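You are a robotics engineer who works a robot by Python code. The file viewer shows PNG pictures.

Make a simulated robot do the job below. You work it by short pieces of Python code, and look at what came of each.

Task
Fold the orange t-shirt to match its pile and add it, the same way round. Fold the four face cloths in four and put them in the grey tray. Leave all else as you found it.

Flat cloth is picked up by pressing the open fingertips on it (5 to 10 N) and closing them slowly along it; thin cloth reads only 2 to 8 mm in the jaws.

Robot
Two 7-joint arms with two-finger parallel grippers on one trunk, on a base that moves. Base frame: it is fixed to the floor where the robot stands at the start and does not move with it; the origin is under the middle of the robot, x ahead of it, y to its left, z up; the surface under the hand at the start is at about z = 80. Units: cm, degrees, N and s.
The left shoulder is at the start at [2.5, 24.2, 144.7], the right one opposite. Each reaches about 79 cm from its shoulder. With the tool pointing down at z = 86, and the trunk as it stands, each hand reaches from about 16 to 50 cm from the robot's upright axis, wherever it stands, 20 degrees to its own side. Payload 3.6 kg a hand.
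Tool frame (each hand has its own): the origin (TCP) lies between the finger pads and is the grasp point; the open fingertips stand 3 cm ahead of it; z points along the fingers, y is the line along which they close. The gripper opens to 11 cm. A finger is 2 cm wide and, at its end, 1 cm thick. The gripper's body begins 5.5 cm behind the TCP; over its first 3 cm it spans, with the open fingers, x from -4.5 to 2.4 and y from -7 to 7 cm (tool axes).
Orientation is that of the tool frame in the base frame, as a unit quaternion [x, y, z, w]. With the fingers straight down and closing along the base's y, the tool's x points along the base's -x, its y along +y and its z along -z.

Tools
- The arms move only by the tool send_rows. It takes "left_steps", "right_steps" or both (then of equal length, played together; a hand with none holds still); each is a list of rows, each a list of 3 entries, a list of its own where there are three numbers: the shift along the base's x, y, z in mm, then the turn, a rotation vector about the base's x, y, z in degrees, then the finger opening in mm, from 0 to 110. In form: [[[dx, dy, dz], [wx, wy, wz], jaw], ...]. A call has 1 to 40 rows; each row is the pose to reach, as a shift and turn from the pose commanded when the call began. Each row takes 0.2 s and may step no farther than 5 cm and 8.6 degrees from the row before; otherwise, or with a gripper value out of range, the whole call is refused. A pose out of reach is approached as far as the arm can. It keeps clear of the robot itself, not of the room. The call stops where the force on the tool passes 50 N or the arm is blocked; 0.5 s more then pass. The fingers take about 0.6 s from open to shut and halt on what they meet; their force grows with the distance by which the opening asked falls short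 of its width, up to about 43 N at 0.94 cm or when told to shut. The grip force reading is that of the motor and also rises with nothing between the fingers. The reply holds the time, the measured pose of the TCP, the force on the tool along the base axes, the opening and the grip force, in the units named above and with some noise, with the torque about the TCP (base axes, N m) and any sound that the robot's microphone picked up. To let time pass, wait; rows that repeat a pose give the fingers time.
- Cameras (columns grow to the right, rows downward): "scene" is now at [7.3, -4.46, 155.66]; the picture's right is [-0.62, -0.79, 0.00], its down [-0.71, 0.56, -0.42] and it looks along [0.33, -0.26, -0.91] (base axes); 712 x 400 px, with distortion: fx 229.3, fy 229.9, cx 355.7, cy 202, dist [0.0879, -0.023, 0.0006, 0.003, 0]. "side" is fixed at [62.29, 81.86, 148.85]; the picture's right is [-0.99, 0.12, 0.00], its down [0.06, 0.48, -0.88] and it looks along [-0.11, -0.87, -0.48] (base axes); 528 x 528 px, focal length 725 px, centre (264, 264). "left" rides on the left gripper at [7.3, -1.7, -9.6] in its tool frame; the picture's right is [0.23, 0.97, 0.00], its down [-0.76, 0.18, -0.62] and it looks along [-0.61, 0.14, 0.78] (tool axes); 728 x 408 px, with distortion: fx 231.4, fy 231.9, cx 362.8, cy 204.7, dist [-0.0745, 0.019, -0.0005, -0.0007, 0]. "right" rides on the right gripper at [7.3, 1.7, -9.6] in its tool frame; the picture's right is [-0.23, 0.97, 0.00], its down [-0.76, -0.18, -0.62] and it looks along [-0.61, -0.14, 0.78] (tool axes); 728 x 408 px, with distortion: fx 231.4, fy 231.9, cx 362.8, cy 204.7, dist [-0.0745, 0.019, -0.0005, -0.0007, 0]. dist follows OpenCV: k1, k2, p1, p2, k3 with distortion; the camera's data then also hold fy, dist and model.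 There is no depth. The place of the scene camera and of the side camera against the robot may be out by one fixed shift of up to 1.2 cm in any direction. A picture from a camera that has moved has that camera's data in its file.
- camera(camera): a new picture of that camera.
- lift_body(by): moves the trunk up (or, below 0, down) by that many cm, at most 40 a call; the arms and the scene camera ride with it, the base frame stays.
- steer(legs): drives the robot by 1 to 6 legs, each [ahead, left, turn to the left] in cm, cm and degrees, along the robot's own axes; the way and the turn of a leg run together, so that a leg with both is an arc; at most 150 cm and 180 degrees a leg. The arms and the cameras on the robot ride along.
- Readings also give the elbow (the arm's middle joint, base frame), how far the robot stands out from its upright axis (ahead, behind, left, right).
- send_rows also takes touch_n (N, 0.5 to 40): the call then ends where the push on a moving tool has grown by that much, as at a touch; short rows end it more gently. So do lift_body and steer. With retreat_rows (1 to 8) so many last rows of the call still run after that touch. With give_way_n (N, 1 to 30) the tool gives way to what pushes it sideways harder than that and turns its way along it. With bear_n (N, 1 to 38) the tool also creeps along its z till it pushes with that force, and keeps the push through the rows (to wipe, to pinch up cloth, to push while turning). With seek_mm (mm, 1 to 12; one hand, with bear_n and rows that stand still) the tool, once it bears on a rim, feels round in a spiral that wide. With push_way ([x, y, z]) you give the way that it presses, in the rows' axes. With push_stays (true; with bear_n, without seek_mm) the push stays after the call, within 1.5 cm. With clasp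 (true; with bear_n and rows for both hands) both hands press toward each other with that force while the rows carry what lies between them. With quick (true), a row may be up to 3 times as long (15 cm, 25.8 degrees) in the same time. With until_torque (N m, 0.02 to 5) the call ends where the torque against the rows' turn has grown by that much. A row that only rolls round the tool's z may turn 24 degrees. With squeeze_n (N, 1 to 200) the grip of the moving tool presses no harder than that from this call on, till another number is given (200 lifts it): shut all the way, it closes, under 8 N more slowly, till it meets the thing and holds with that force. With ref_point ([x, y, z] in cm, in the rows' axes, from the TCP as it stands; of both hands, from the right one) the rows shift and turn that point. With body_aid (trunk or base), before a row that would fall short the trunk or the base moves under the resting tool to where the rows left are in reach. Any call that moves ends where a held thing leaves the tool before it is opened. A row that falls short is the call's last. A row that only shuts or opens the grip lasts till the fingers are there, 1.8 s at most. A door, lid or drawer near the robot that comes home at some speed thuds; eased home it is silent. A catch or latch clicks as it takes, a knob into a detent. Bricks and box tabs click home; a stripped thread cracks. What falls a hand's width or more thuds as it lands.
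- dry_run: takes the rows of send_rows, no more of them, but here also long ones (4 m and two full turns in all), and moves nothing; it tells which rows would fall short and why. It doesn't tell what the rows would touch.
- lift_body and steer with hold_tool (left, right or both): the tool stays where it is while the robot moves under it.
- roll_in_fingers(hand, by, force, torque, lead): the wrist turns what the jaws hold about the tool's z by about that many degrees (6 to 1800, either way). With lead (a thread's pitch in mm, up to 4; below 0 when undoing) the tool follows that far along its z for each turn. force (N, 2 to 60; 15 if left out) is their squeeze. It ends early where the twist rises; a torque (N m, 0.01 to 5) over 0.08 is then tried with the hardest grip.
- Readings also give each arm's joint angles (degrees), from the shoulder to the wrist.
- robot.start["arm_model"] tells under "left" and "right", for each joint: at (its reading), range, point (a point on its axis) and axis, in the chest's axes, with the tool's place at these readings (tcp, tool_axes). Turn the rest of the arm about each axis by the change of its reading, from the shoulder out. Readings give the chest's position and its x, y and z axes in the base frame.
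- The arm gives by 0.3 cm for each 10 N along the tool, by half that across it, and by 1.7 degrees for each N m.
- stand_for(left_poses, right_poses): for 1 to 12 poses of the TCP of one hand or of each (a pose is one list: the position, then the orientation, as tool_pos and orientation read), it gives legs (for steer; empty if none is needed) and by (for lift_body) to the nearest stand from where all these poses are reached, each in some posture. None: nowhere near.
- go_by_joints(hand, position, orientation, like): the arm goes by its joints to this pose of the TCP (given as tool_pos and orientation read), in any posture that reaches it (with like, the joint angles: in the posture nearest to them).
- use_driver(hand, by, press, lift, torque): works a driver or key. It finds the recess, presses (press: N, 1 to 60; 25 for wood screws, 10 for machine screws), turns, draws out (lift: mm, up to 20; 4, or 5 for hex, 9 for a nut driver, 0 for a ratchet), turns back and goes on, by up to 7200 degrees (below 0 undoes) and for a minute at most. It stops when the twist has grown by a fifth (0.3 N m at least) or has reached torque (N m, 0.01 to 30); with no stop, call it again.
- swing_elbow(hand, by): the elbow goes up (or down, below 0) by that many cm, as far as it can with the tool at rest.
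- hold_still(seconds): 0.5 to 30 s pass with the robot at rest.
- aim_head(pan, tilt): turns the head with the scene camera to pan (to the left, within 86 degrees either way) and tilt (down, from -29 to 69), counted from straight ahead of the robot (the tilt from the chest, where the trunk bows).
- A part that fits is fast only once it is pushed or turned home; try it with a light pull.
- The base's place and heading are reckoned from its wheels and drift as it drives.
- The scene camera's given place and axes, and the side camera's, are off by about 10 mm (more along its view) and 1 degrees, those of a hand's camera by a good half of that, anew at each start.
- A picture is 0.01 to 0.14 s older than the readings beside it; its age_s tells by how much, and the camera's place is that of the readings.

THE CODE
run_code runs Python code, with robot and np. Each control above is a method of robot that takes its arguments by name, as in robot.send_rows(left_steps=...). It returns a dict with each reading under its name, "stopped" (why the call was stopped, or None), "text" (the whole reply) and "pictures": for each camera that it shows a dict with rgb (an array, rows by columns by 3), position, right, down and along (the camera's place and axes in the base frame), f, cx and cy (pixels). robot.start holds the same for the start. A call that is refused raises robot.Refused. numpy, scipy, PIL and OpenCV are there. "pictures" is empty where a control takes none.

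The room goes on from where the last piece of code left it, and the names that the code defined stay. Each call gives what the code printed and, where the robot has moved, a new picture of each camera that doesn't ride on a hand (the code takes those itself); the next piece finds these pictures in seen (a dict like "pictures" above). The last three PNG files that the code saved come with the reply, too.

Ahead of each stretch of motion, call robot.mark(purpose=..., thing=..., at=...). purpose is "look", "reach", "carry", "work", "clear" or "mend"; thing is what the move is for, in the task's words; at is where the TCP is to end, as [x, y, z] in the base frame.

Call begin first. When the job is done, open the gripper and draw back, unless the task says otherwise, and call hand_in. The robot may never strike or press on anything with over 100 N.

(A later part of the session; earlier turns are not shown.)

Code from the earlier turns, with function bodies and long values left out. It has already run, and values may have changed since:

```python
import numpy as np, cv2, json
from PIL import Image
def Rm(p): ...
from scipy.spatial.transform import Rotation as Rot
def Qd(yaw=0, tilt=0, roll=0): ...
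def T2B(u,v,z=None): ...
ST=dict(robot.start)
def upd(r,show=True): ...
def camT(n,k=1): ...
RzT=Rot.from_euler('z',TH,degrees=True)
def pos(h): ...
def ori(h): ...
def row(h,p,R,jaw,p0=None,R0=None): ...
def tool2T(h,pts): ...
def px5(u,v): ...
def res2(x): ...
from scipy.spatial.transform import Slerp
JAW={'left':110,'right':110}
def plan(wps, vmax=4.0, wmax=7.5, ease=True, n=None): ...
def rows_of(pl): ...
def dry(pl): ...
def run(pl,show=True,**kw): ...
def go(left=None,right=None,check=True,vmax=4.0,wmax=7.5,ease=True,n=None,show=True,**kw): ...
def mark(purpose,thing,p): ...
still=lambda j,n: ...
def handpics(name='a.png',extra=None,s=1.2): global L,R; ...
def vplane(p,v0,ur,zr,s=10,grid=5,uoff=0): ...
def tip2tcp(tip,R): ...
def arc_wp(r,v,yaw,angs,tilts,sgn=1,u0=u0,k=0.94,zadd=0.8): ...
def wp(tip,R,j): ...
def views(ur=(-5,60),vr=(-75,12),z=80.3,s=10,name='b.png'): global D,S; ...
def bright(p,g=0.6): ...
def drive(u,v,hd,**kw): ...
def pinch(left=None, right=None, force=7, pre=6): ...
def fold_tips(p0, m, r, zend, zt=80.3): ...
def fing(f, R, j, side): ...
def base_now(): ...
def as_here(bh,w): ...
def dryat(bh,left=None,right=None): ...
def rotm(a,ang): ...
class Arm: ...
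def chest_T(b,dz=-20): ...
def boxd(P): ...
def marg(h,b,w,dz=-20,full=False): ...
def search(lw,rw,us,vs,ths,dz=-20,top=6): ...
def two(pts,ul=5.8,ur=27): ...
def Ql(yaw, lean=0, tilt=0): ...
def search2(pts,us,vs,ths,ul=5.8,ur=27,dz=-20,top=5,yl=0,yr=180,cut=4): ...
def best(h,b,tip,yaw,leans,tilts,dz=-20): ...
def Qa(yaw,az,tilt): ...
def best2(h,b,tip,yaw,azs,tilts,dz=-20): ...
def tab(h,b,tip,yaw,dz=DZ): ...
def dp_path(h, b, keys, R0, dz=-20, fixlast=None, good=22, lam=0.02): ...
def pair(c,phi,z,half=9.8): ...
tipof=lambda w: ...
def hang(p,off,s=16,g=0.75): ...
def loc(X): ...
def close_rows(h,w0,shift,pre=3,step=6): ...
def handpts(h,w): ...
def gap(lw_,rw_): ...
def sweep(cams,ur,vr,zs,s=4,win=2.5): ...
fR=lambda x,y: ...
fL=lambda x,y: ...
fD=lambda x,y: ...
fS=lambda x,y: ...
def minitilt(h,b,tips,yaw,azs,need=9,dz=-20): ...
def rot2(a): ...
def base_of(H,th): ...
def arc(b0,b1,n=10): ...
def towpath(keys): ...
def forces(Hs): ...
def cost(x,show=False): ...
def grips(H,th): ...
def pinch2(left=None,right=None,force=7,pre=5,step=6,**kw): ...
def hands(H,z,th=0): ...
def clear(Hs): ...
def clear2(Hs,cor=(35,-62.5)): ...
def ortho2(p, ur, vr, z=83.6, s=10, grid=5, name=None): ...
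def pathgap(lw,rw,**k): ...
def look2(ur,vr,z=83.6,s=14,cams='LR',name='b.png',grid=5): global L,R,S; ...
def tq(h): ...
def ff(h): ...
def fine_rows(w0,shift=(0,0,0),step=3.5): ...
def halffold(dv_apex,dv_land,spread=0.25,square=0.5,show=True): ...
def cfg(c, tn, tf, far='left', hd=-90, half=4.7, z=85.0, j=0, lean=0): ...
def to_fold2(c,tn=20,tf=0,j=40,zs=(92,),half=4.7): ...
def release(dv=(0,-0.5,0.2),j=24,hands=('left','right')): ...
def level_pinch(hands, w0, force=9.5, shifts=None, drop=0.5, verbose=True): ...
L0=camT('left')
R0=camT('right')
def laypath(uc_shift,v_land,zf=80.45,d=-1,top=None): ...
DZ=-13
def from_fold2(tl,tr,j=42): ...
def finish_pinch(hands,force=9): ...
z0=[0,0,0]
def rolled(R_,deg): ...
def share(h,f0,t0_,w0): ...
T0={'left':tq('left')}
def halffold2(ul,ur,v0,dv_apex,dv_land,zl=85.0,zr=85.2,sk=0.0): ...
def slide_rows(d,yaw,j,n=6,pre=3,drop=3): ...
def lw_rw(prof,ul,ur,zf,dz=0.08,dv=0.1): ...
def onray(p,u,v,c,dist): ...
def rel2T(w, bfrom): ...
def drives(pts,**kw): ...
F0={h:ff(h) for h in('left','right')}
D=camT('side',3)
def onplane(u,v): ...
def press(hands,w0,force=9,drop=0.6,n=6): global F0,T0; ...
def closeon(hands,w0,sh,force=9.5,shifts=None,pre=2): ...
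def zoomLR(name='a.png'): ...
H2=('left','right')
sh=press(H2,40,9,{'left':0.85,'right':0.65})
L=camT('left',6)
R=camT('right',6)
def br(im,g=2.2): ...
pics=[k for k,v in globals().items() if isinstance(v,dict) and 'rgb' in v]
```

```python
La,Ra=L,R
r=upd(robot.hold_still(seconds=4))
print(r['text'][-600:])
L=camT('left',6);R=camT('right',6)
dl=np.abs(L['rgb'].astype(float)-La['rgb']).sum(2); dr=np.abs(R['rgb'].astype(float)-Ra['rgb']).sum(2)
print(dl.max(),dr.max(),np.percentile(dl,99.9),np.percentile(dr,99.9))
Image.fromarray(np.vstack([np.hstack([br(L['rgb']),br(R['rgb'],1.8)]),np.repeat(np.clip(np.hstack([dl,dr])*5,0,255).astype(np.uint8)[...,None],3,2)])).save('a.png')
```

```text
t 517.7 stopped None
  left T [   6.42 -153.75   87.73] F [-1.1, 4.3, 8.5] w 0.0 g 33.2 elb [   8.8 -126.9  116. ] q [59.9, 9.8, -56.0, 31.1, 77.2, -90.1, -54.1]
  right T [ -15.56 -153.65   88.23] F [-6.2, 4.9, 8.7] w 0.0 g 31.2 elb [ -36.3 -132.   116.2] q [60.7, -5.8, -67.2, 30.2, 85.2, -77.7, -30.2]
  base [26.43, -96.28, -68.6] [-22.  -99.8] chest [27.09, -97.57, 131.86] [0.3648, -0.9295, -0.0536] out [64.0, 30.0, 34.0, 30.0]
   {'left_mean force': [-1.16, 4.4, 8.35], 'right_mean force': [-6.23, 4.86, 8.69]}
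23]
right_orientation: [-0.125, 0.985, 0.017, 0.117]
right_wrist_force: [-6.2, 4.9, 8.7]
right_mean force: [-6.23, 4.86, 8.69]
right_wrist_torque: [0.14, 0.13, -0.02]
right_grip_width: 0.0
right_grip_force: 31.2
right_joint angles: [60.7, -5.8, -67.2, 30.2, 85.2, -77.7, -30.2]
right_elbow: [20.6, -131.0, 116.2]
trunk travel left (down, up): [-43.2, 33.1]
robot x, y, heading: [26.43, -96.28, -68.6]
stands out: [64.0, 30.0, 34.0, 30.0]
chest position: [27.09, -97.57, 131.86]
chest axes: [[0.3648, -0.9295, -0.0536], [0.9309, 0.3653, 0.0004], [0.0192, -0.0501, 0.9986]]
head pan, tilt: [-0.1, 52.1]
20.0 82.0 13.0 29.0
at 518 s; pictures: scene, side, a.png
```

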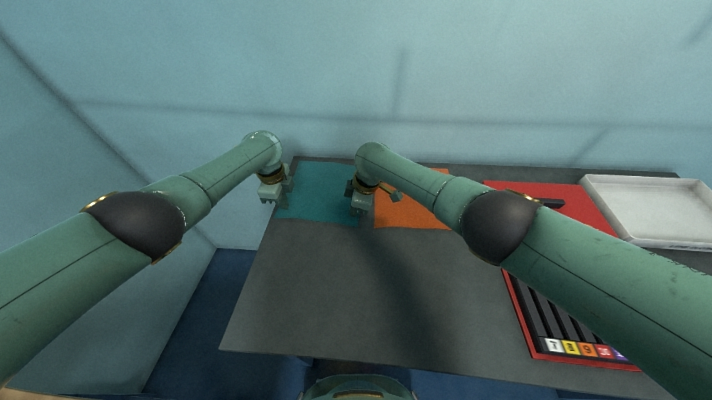

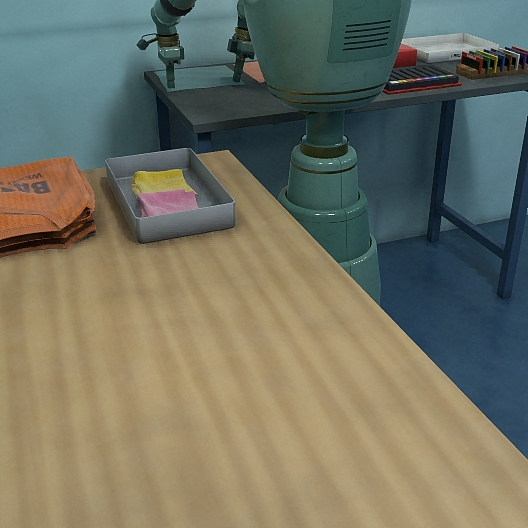

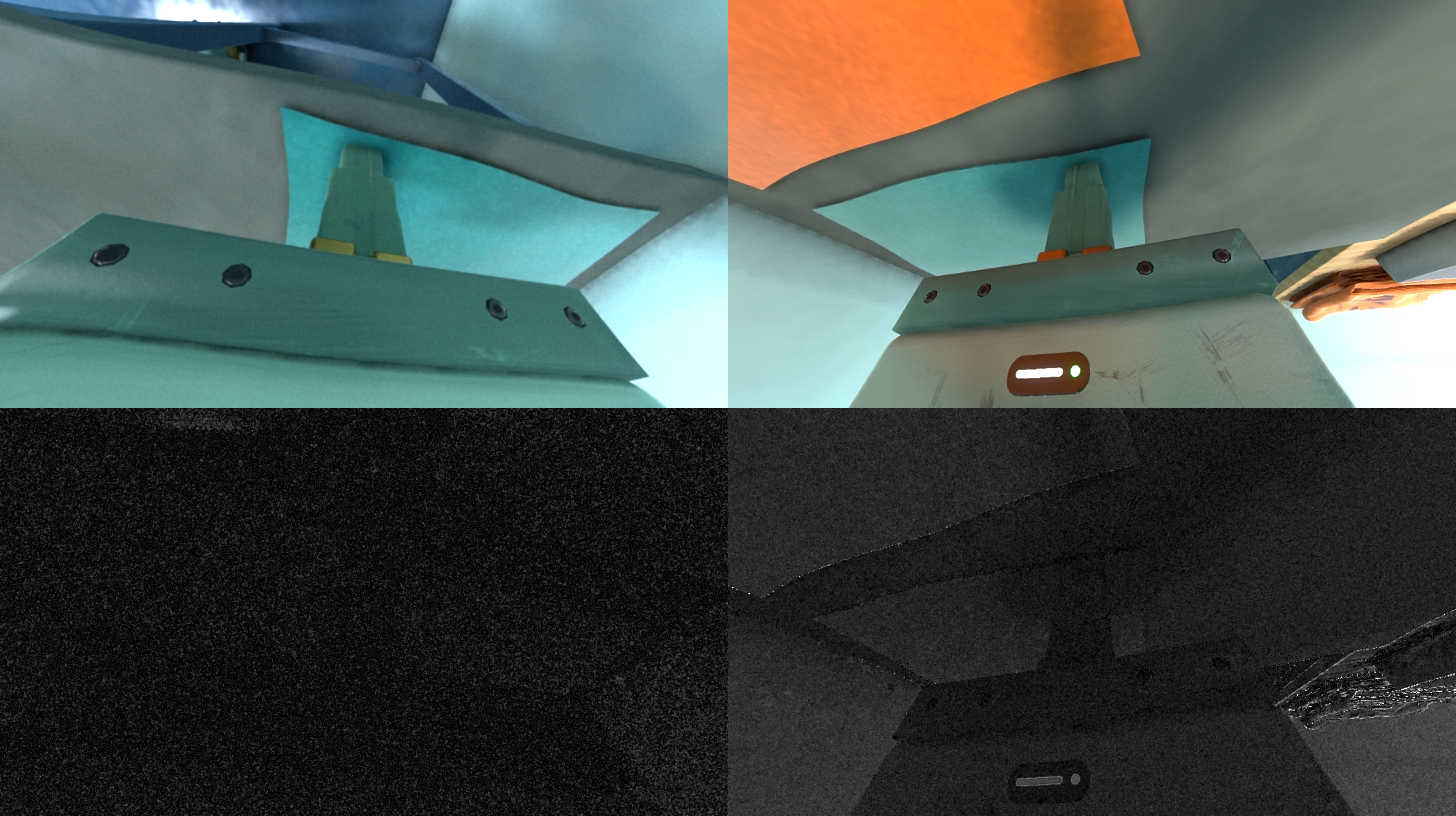

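```python
mark('mend','teal face cloth',[7.5,-151.9,88])
Rl=rolled(Qd(180),-0.6); Rr=Qd(0,10)
r=go(left=[(pos('left')+[0,0.2,1.3],ori('left'),0),wp([7.2,-152.3,86.6],Rl,50),wp([7.5,-151.95,85.5],Rl,50)],
     right=[(pos('right')+[0,0.2,1.3],ori('right'),0),wp([-15.4,-152.1,86.9],Rr,50),wp([-15.8,-151.7,85.85],Rr,50)],vmax=1.2,show=False)
sh=press(H2,50,9,{'left':0.75,'right':0.6})
look2((-22,12),(-162,-144),z=85.2,s=24,cams='LR'); zoomLR()
```

```text
{'left': (np.float64(8.1), np.float64(0.57), np.float64(87.74)), 'right': (np.float64(9.2), np.float64(0.33), np.float64(88.2))}
at 521 s; pictures: scene, side, b.png, a.png
```

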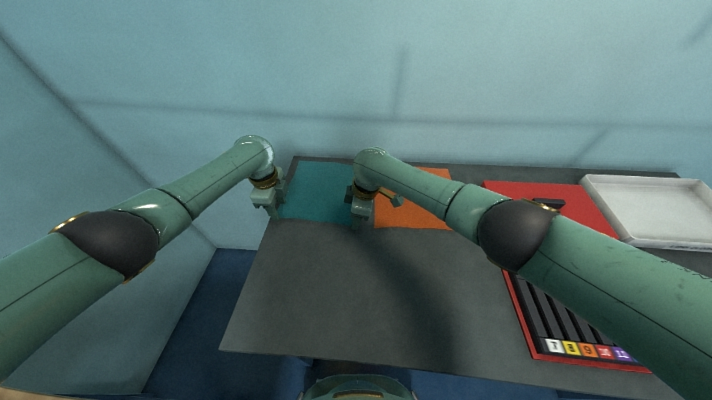

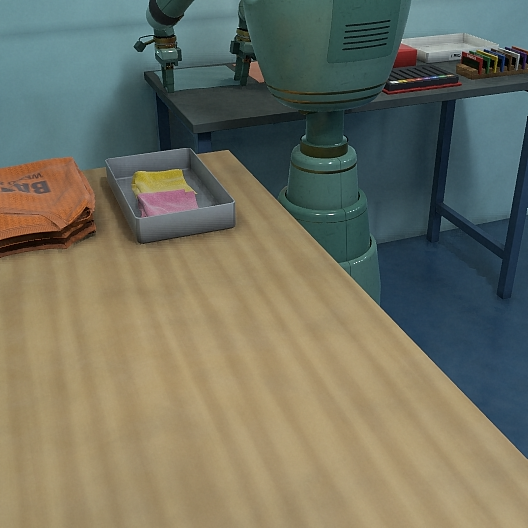

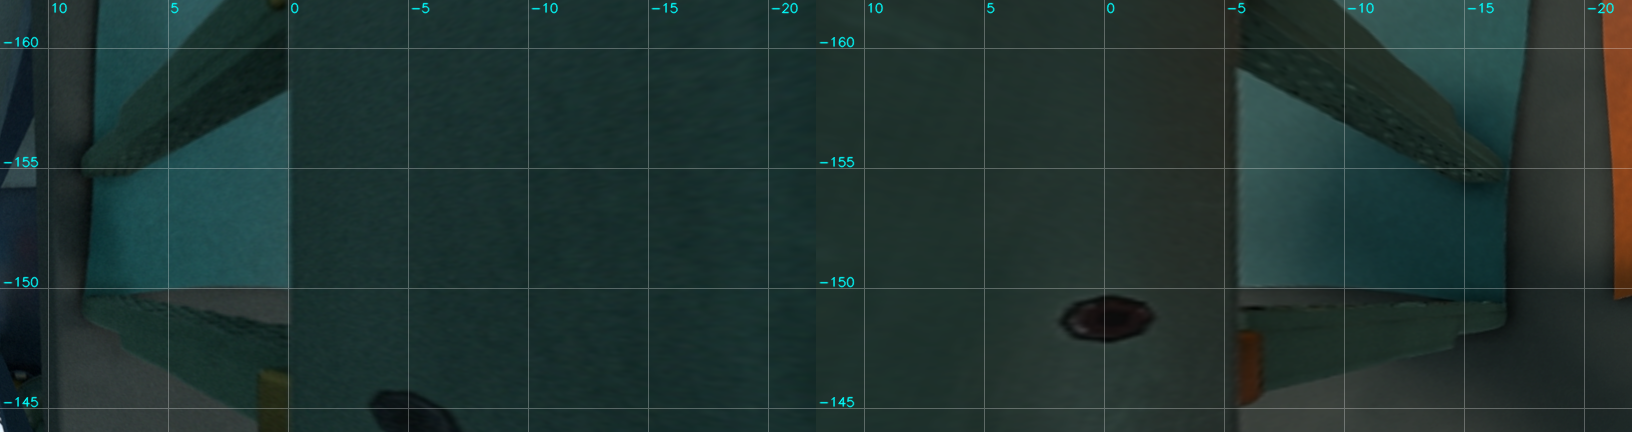

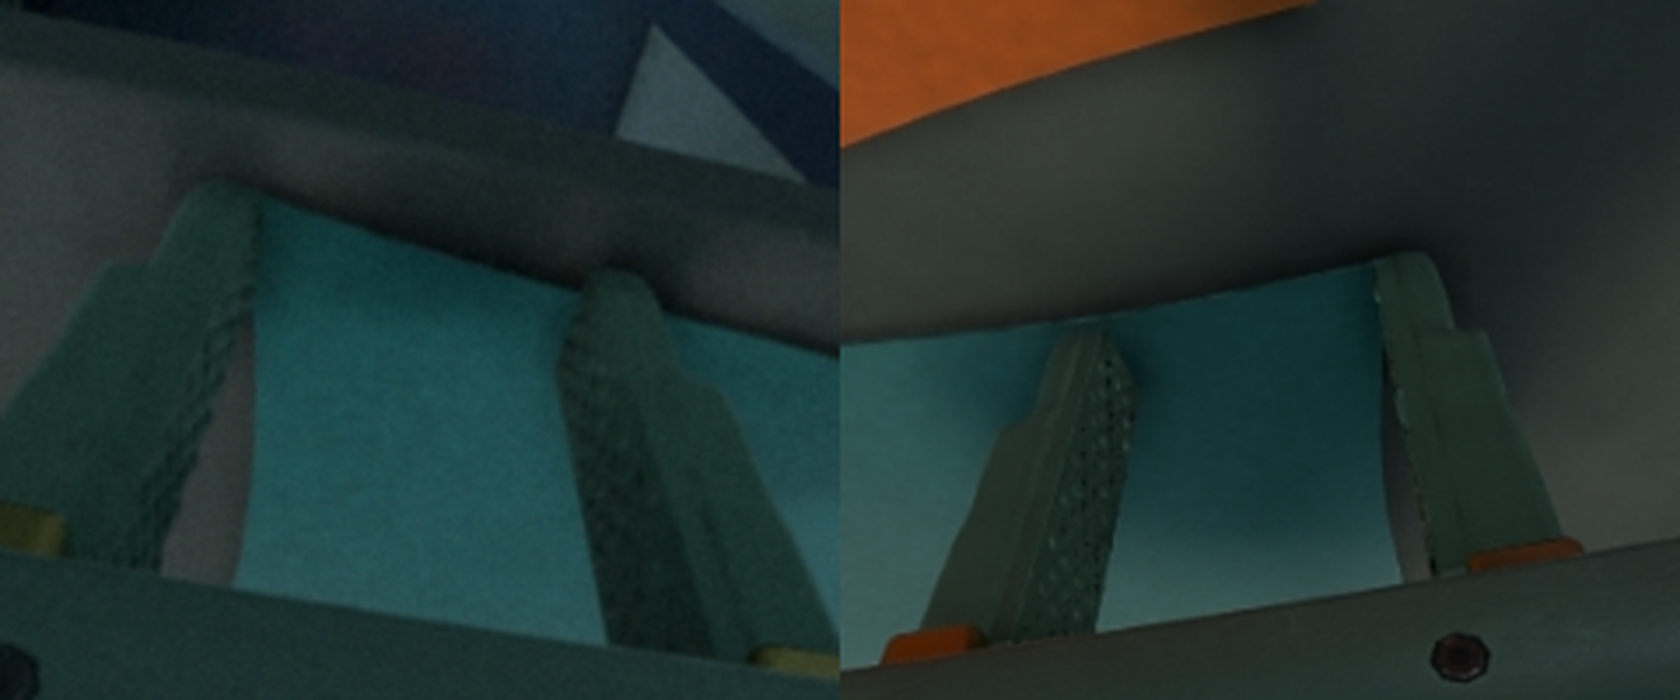

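```python
mark('work','teal face cloth',[7.5,-151.9,87.8])
r=closeon(H2,50,sh)
print(pos('left'),pos('right'))
look2((-22,12),(-178,-144),z=85.2,s=16,cams='LR'); zoomLR()
```

```text
stopped None [('left', 0.0, 31.2), ('right', 0.0, 33.3)] t 524.2
[   7.48385019 -151.97983415   87.74      ] [ -16.18766573 -151.52879737   88.2       ]
at 524 s; pictures: scene, side, b.png, a.png
```

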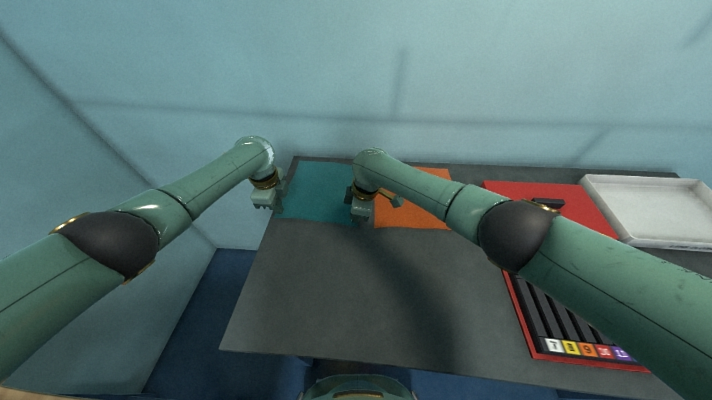

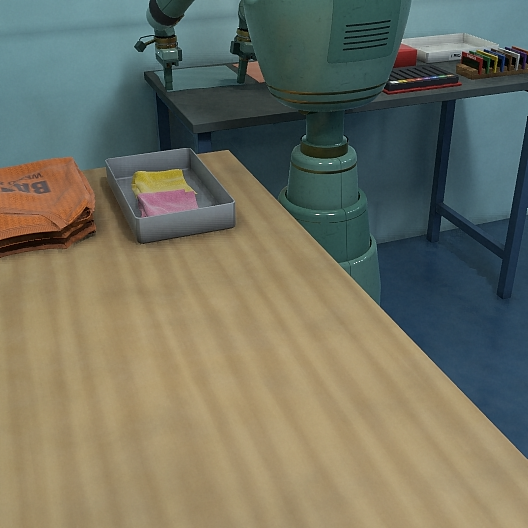

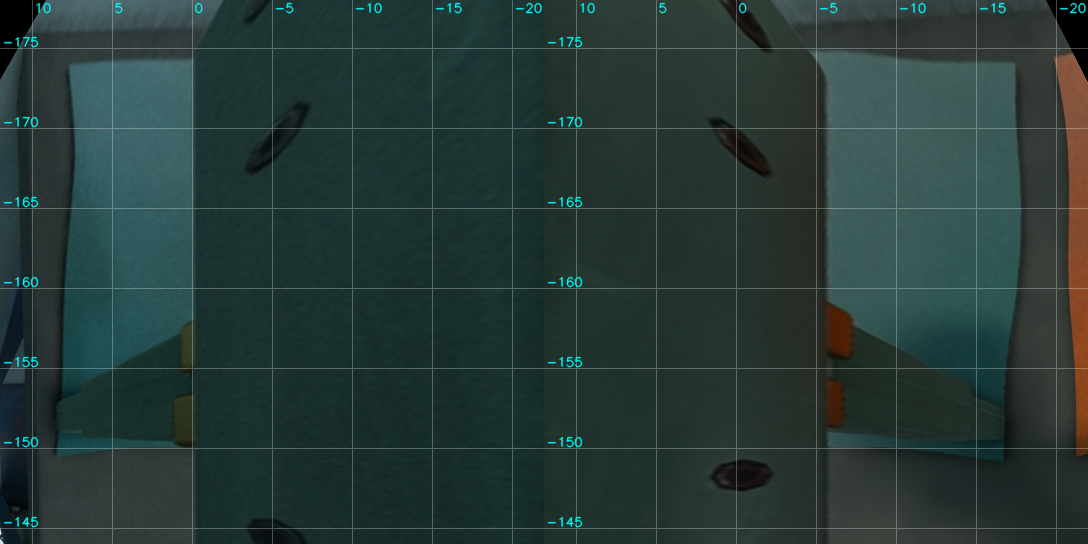

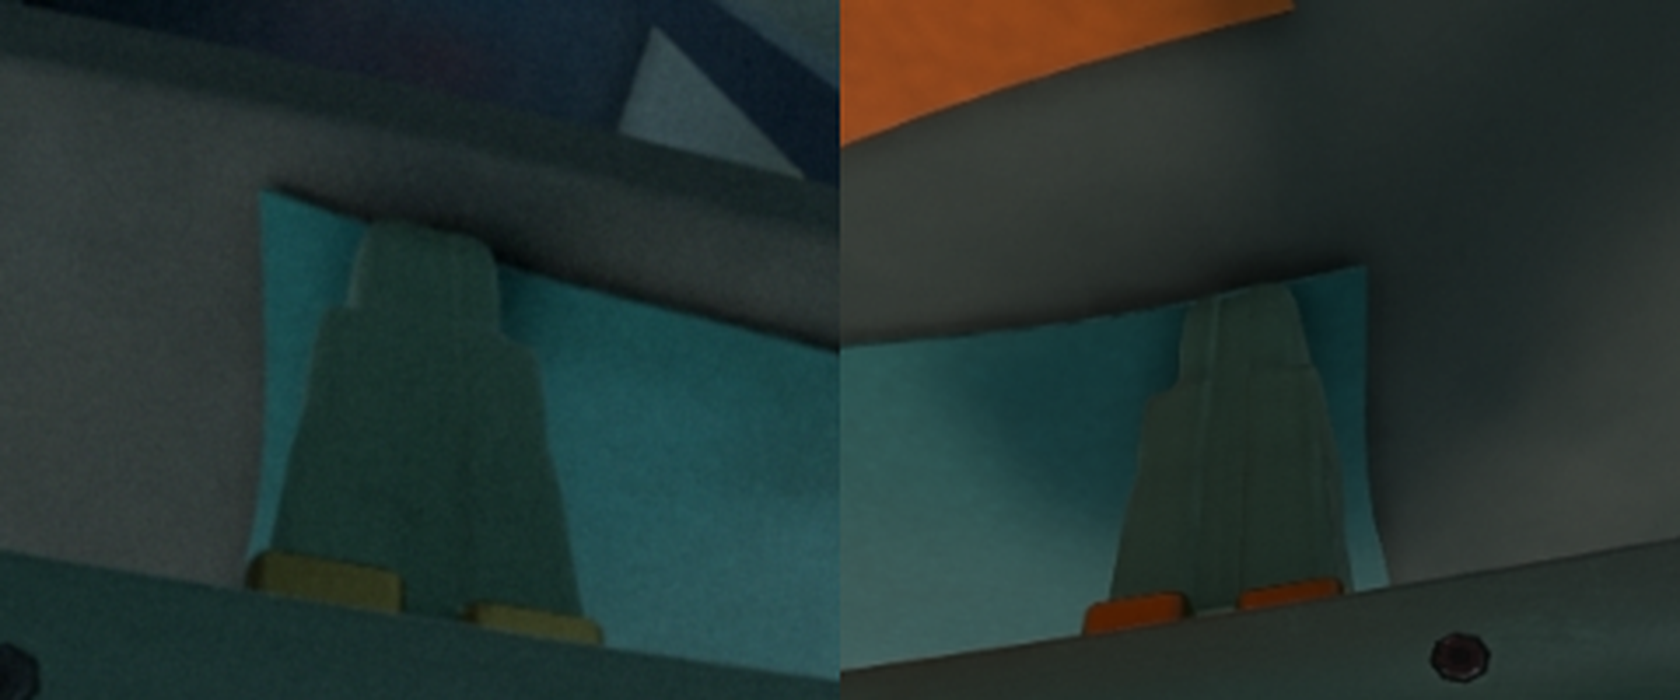

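```python
Dold=D; D=camT('side',6)
a=Dold['rgb'][150:245,100:240].astype(float); b=D['rgb'][150:245,100:240].astype(float); b*=a.mean()/b.mean()
d=np.clip(np.abs(a-b).sum(2)*8,0,255)
im=np.hstack([a,b,np.repeat(d[...,None],3,2)]).clip(0,255).astype(np.uint8)
Image.fromarray(im).resize((1680,380),Image.BICUBIC).save('c.png')
st=robot.start['pictures']; print(list(st))
s0=st['side']['rgb']
im=np.vstack([s0[50:115,140:330],D['rgb'][50:115,140:330]]); Image.fromarray(br(im,1.4)).resize((1520,1040),Image.BICUBIC).save('d.png')
Image.fromarray(st['scene']['rgb']).resize((1424,800),Image.LANCZOS).save('e.png')
```

```text
['scene', 'right', 'left', 'side']
at 524 s; pictures: c.png, d.png, e.png
```

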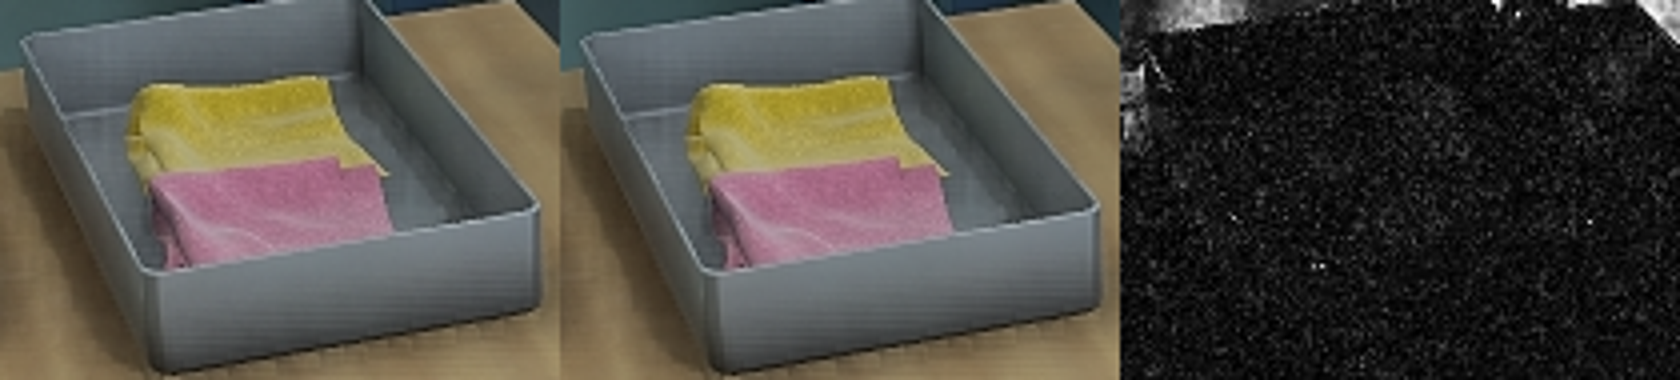

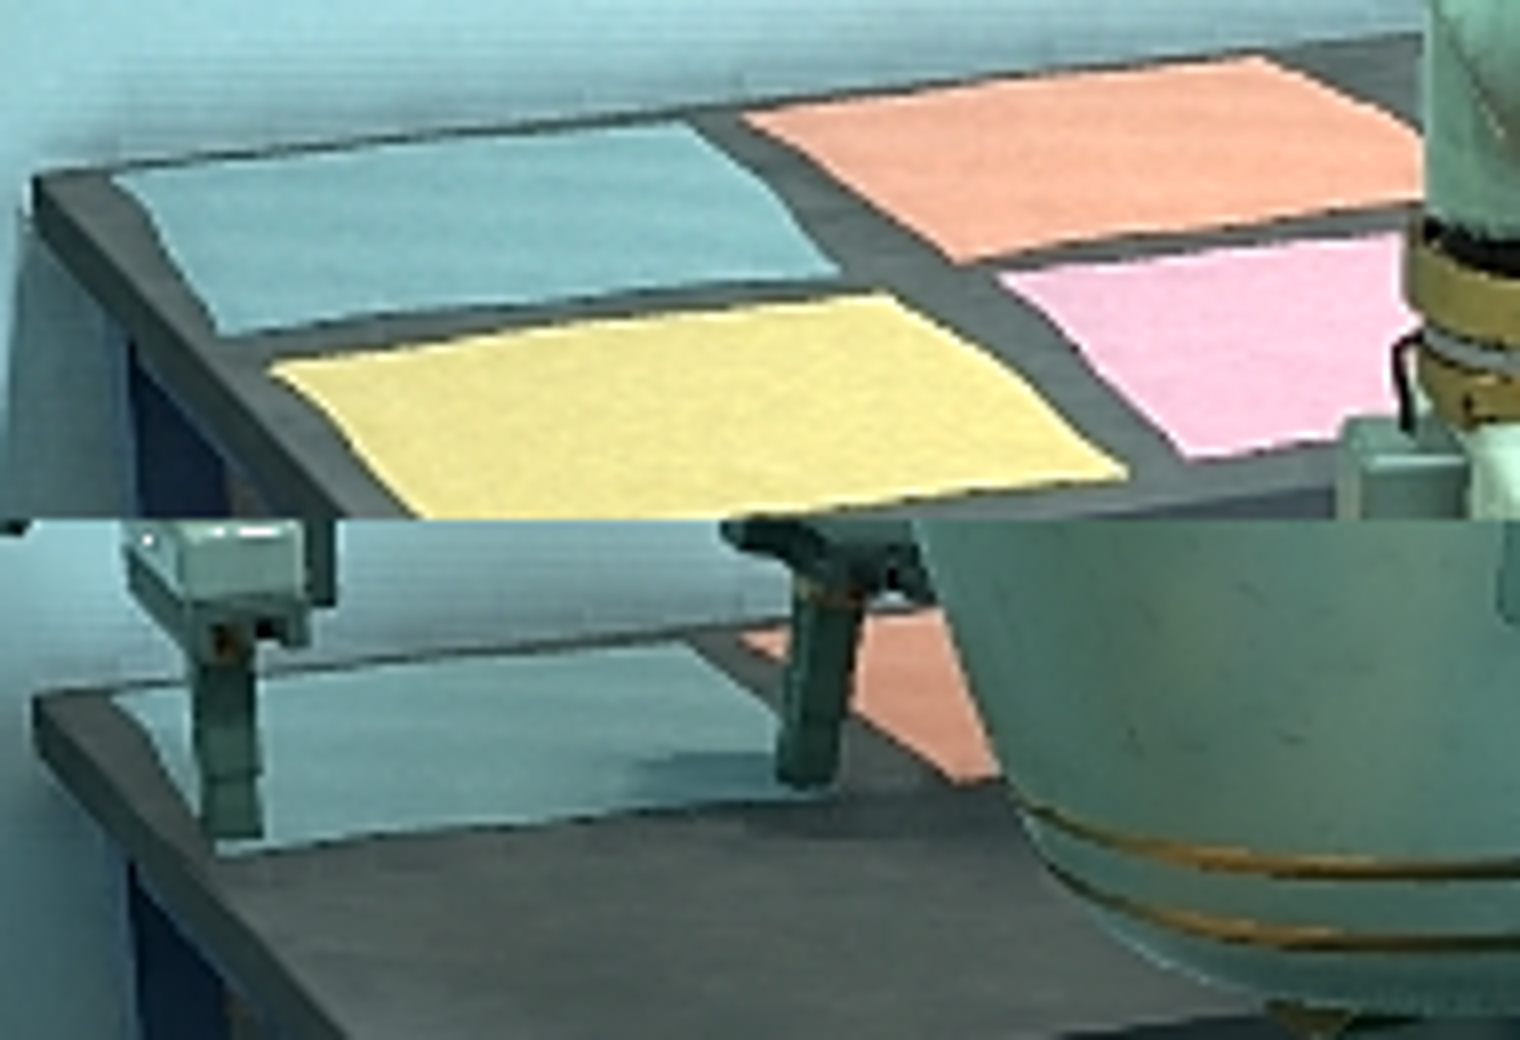

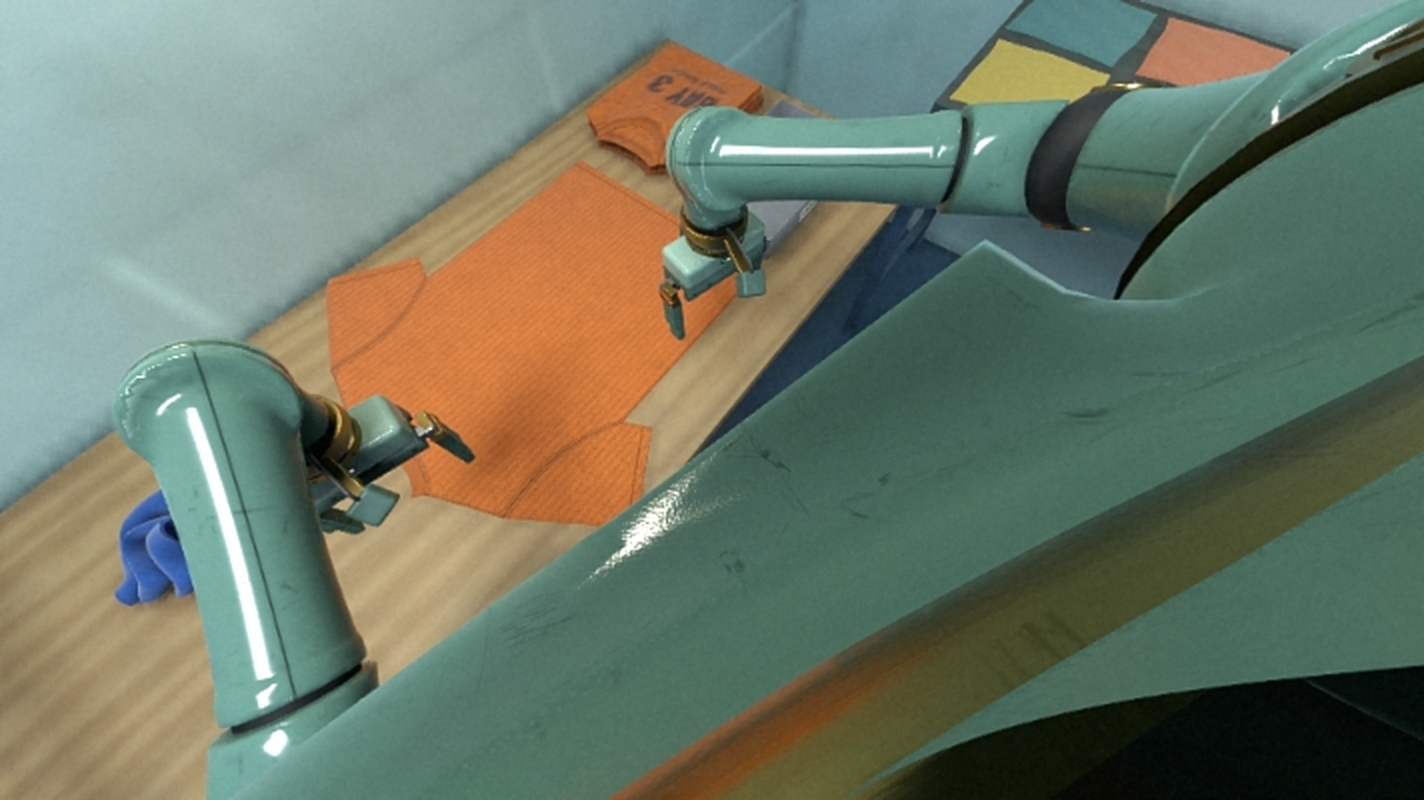

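```python
mark('clear','teal face cloth',[0,-130,100])
r=go(left=[(pos('left')+[0,0.3,1.5],ori('left'),6),wp([5,-143,91],Qd(180),40),wp([1,-130,96],Qd(180),40)],
     right=[(pos('right')+[0,0.3,1.5],ori('right'),6),wp([-17,-143,91],Qd(0,8),40),wp([-21,-130,96],Qd(0,0),40)],show=False)
r=upd(robot.hold_still(seconds=6),False)
L=camT('left',4);R=camT('right',4);D=camT('side',6)
Image.fromarray(np.vstack([br(L['rgb'],1.6),br(R['rgb'],1.5)])).resize((1456,1632),Image.LANCZOS).save('a.png')
im=np.vstack([s0[50:115,140:330],D['rgb'][50:115,140:330]]); Image.fromarray(br(im,1.4)).resize((1520,1040),Image.BICUBIC).save('d.png')
```

```text
at 532 s; pictures: scene, side, a.png, d.png
```

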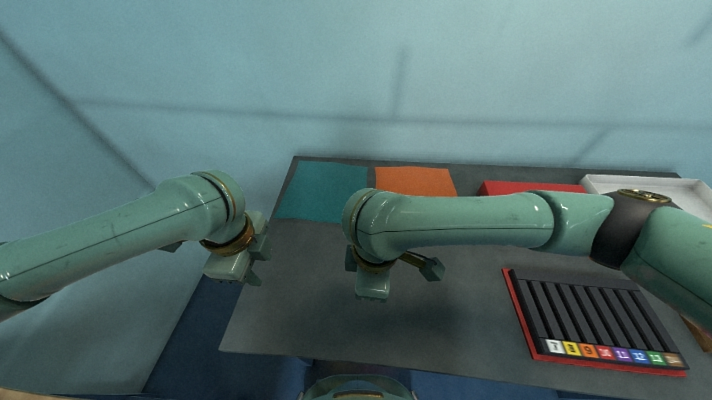

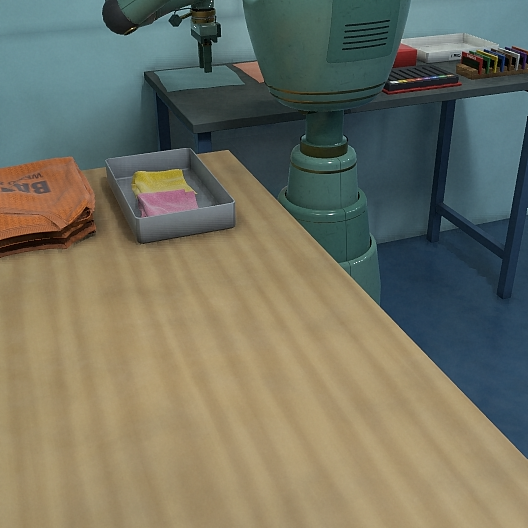

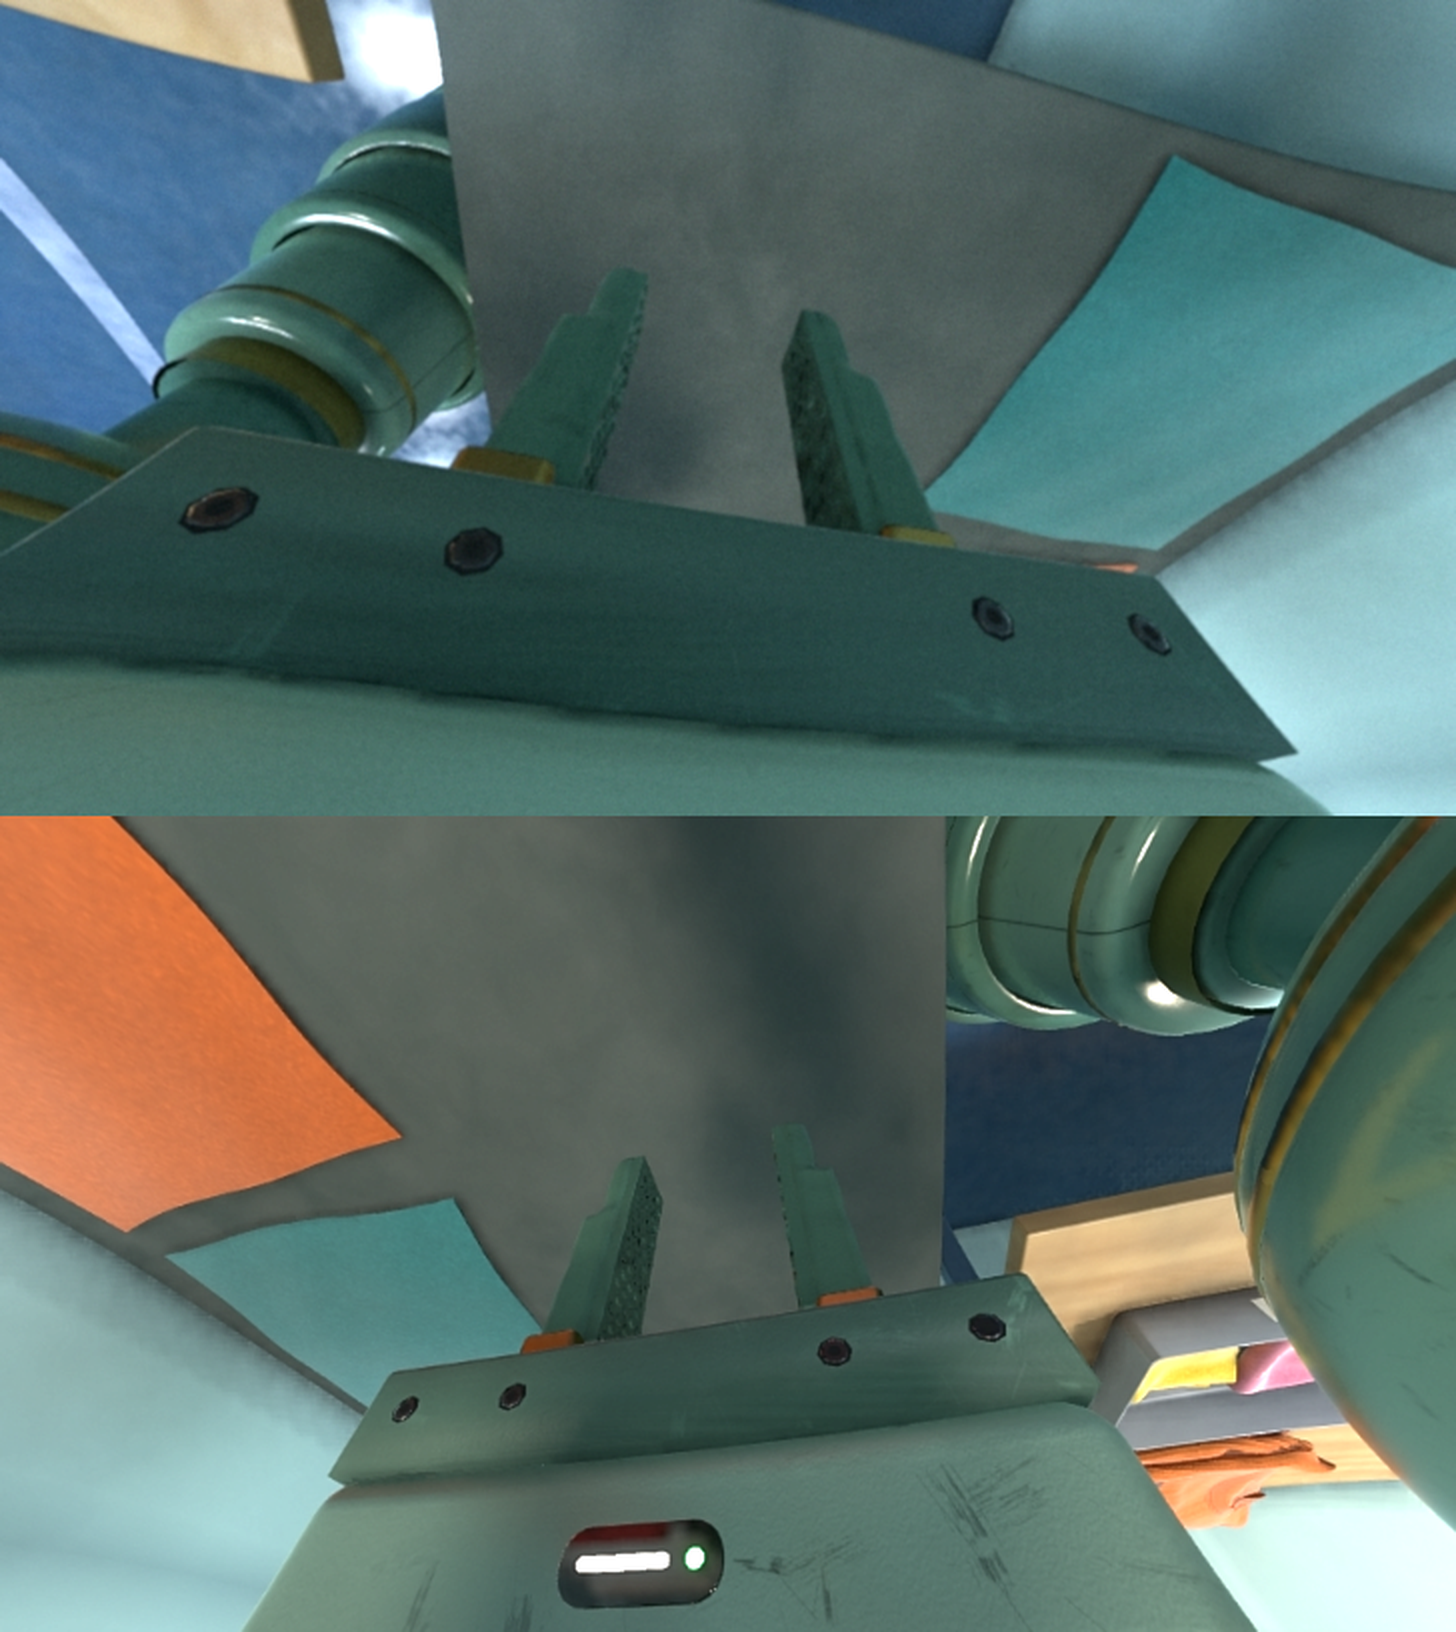

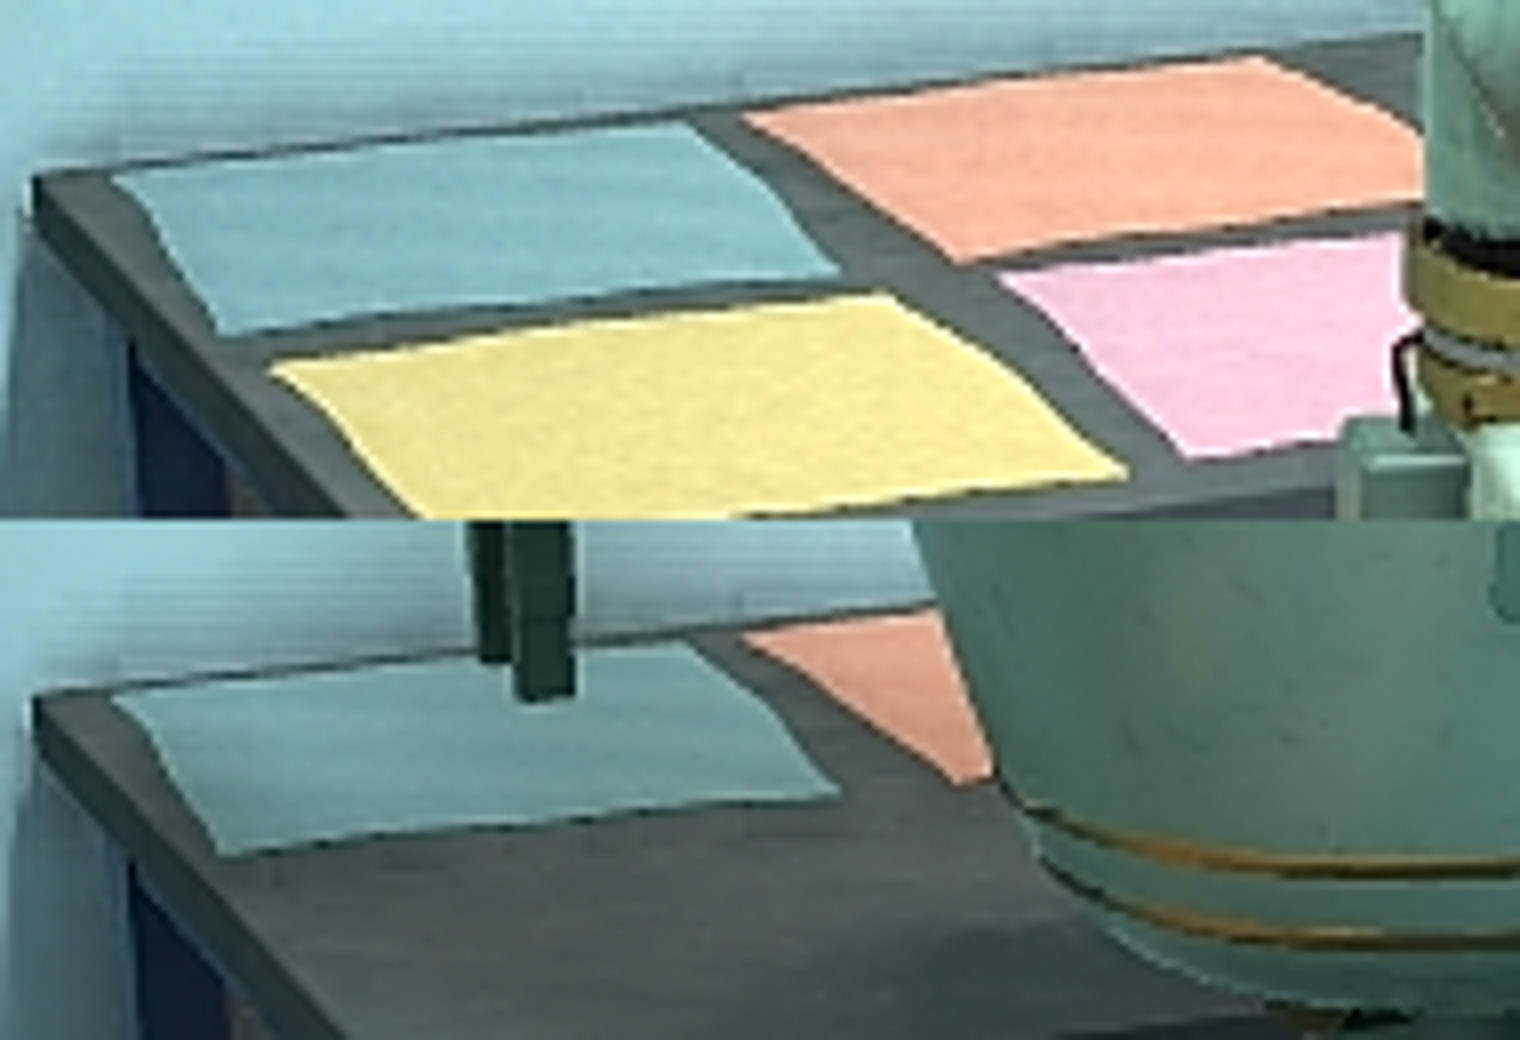

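```python
b0=base_now()
for h,base_R in(('left',Qd(180)),('right',Qd(0))):
    for lean in(-20,-30,-40,-50):
        Rx=Rot.from_euler('x',lean,degrees=True)
        print(h,lean,[round(marg(h,b0,wp([u,v,85.8],Rx*base_R,0),DZ)) for u,v in((-4.6,-158),(-4.6,-162),(-2,-160),(-8,-160),(-28,-158),(-33,-162))])
Rz=Rot.from_euler('z',-90,degrees=True)
for h in('left','right'):
  for tilt in(20,30,40,50):
    print(h,'tilt',tilt,[round(marg(h,b0,wp([u,v,85.8],Rz*Qd(0,tilt,0),0),DZ)) for u,v in((-4.6,-158),(-4.6,-162),(-2,-160),(-8,-160),(-28,-158),(-33,-162))])
print(T2B(-4.6,-162),T2B(-33.5,-162),T2B(-4.5,-134.5),T2B(-34,-134))
```

```text
left -20 [18, 4, 12, 9, -13, -35]
left -30 [27, 13, 21, 18, -5, -27]
left -40 [33, 20, 27, 24, -2, -21]
left -50 [35, 23, 30, 27, 1, -19]
right -20 [-19, -30, -31, -16, 29, 21]
right -30 [-12, -23, -24, -9, 36, 29]
right -40 [-9, -18, -20, -5, 41, 35]
right -50 [-8, -17, -19, -4, 42, 37]
left tilt 20 [18, 4, 12, 9, -13, -35]
left tilt 30 [27, 13, 21, 18, -5, -27]
left tilt 40 [33, 20, 27, 24, -2, -21]
left tilt 50 [35, 23, 30, 27, 1, -19]
right tilt 20 [-19, -30, -31, -16, 29, 21]
right tilt 30 [-12, -23, -24, -9, 36, 29]
right tilt 40 [-9, -18, -20, -5, 41, 35]
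right tilt 50 [-8, -17, -19, -4, 42, 37]
[  58.7877001  -152.16049526] [  30.79564674 -159.347633  ] [  52.04558652 -125.49958934] [  23.34803832 -132.35164943]
at 532 s; pictures: none, as the robot has not moved
```

```python
Rp=Rz*Qd(0,30,0)
lw=[wp([-1,-146,92],Slerp([0,1],Rot.concatenate([ori('left'),Rp]))(0.6),42),wp([-4.2,-159,89],Rp,42),wp([-4.4,-161.5,87.2],Rp,42)]
rw=[wp([-27,-146,92],Slerp([0,1],Rot.concatenate([ori('right'),Rp]))(0.6),42),wp([-32.5,-159,89],Rp,42),wp([-33,-161.5,87.2],Rp,42)]
print(pathgap(lw,rw))
mark('mend','teal face cloth',lw[-1][0])
r=go(left=lw,right=rw)
L=camT('left',4);R=camT('right',4);D=camT('side',4)
Image.fromarray(np.vstack([br(L['rgb'],1.6),br(R['rgb'],1.5)])).resize((1456,1632),Image.LANCZOS).save('a.png')
```

```text
11.1
t 536.2 stopped None
  left T [  -4.41 -159.99   89.82] F [-0.9, -0.5, -0.1] w 4.09 g 0.0 elb [   6.3 -124.2  111.6] q [49.6, 5.5, -50.1, 51.6, 40.4, -67.8, 49.4]
  right T [ -33.1  -160.02   89.79] F [-0.5, -0.4, 0.2] w 4.09 g 0.1 elb [ -52.7 -130.3  112.9] q [51.3, 23.9, -67.2, 70.4, 48.6, -73.0, 77.4]
  base [26.43, -96.28, -68.6] [-22.  -99.8] chest [27.22, -97.81, 131.88] [0.3648, -0.9294, -0.0556] out [65.0, 30.0, 33.0, 42.0]
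   {"left joints allow a turn about the tool's z of": [240.0, -150.0], "right joints allow a turn about the tool's z of": [140.0, -280.0]}
at 536 s; pictures: scene, side, a.png
```

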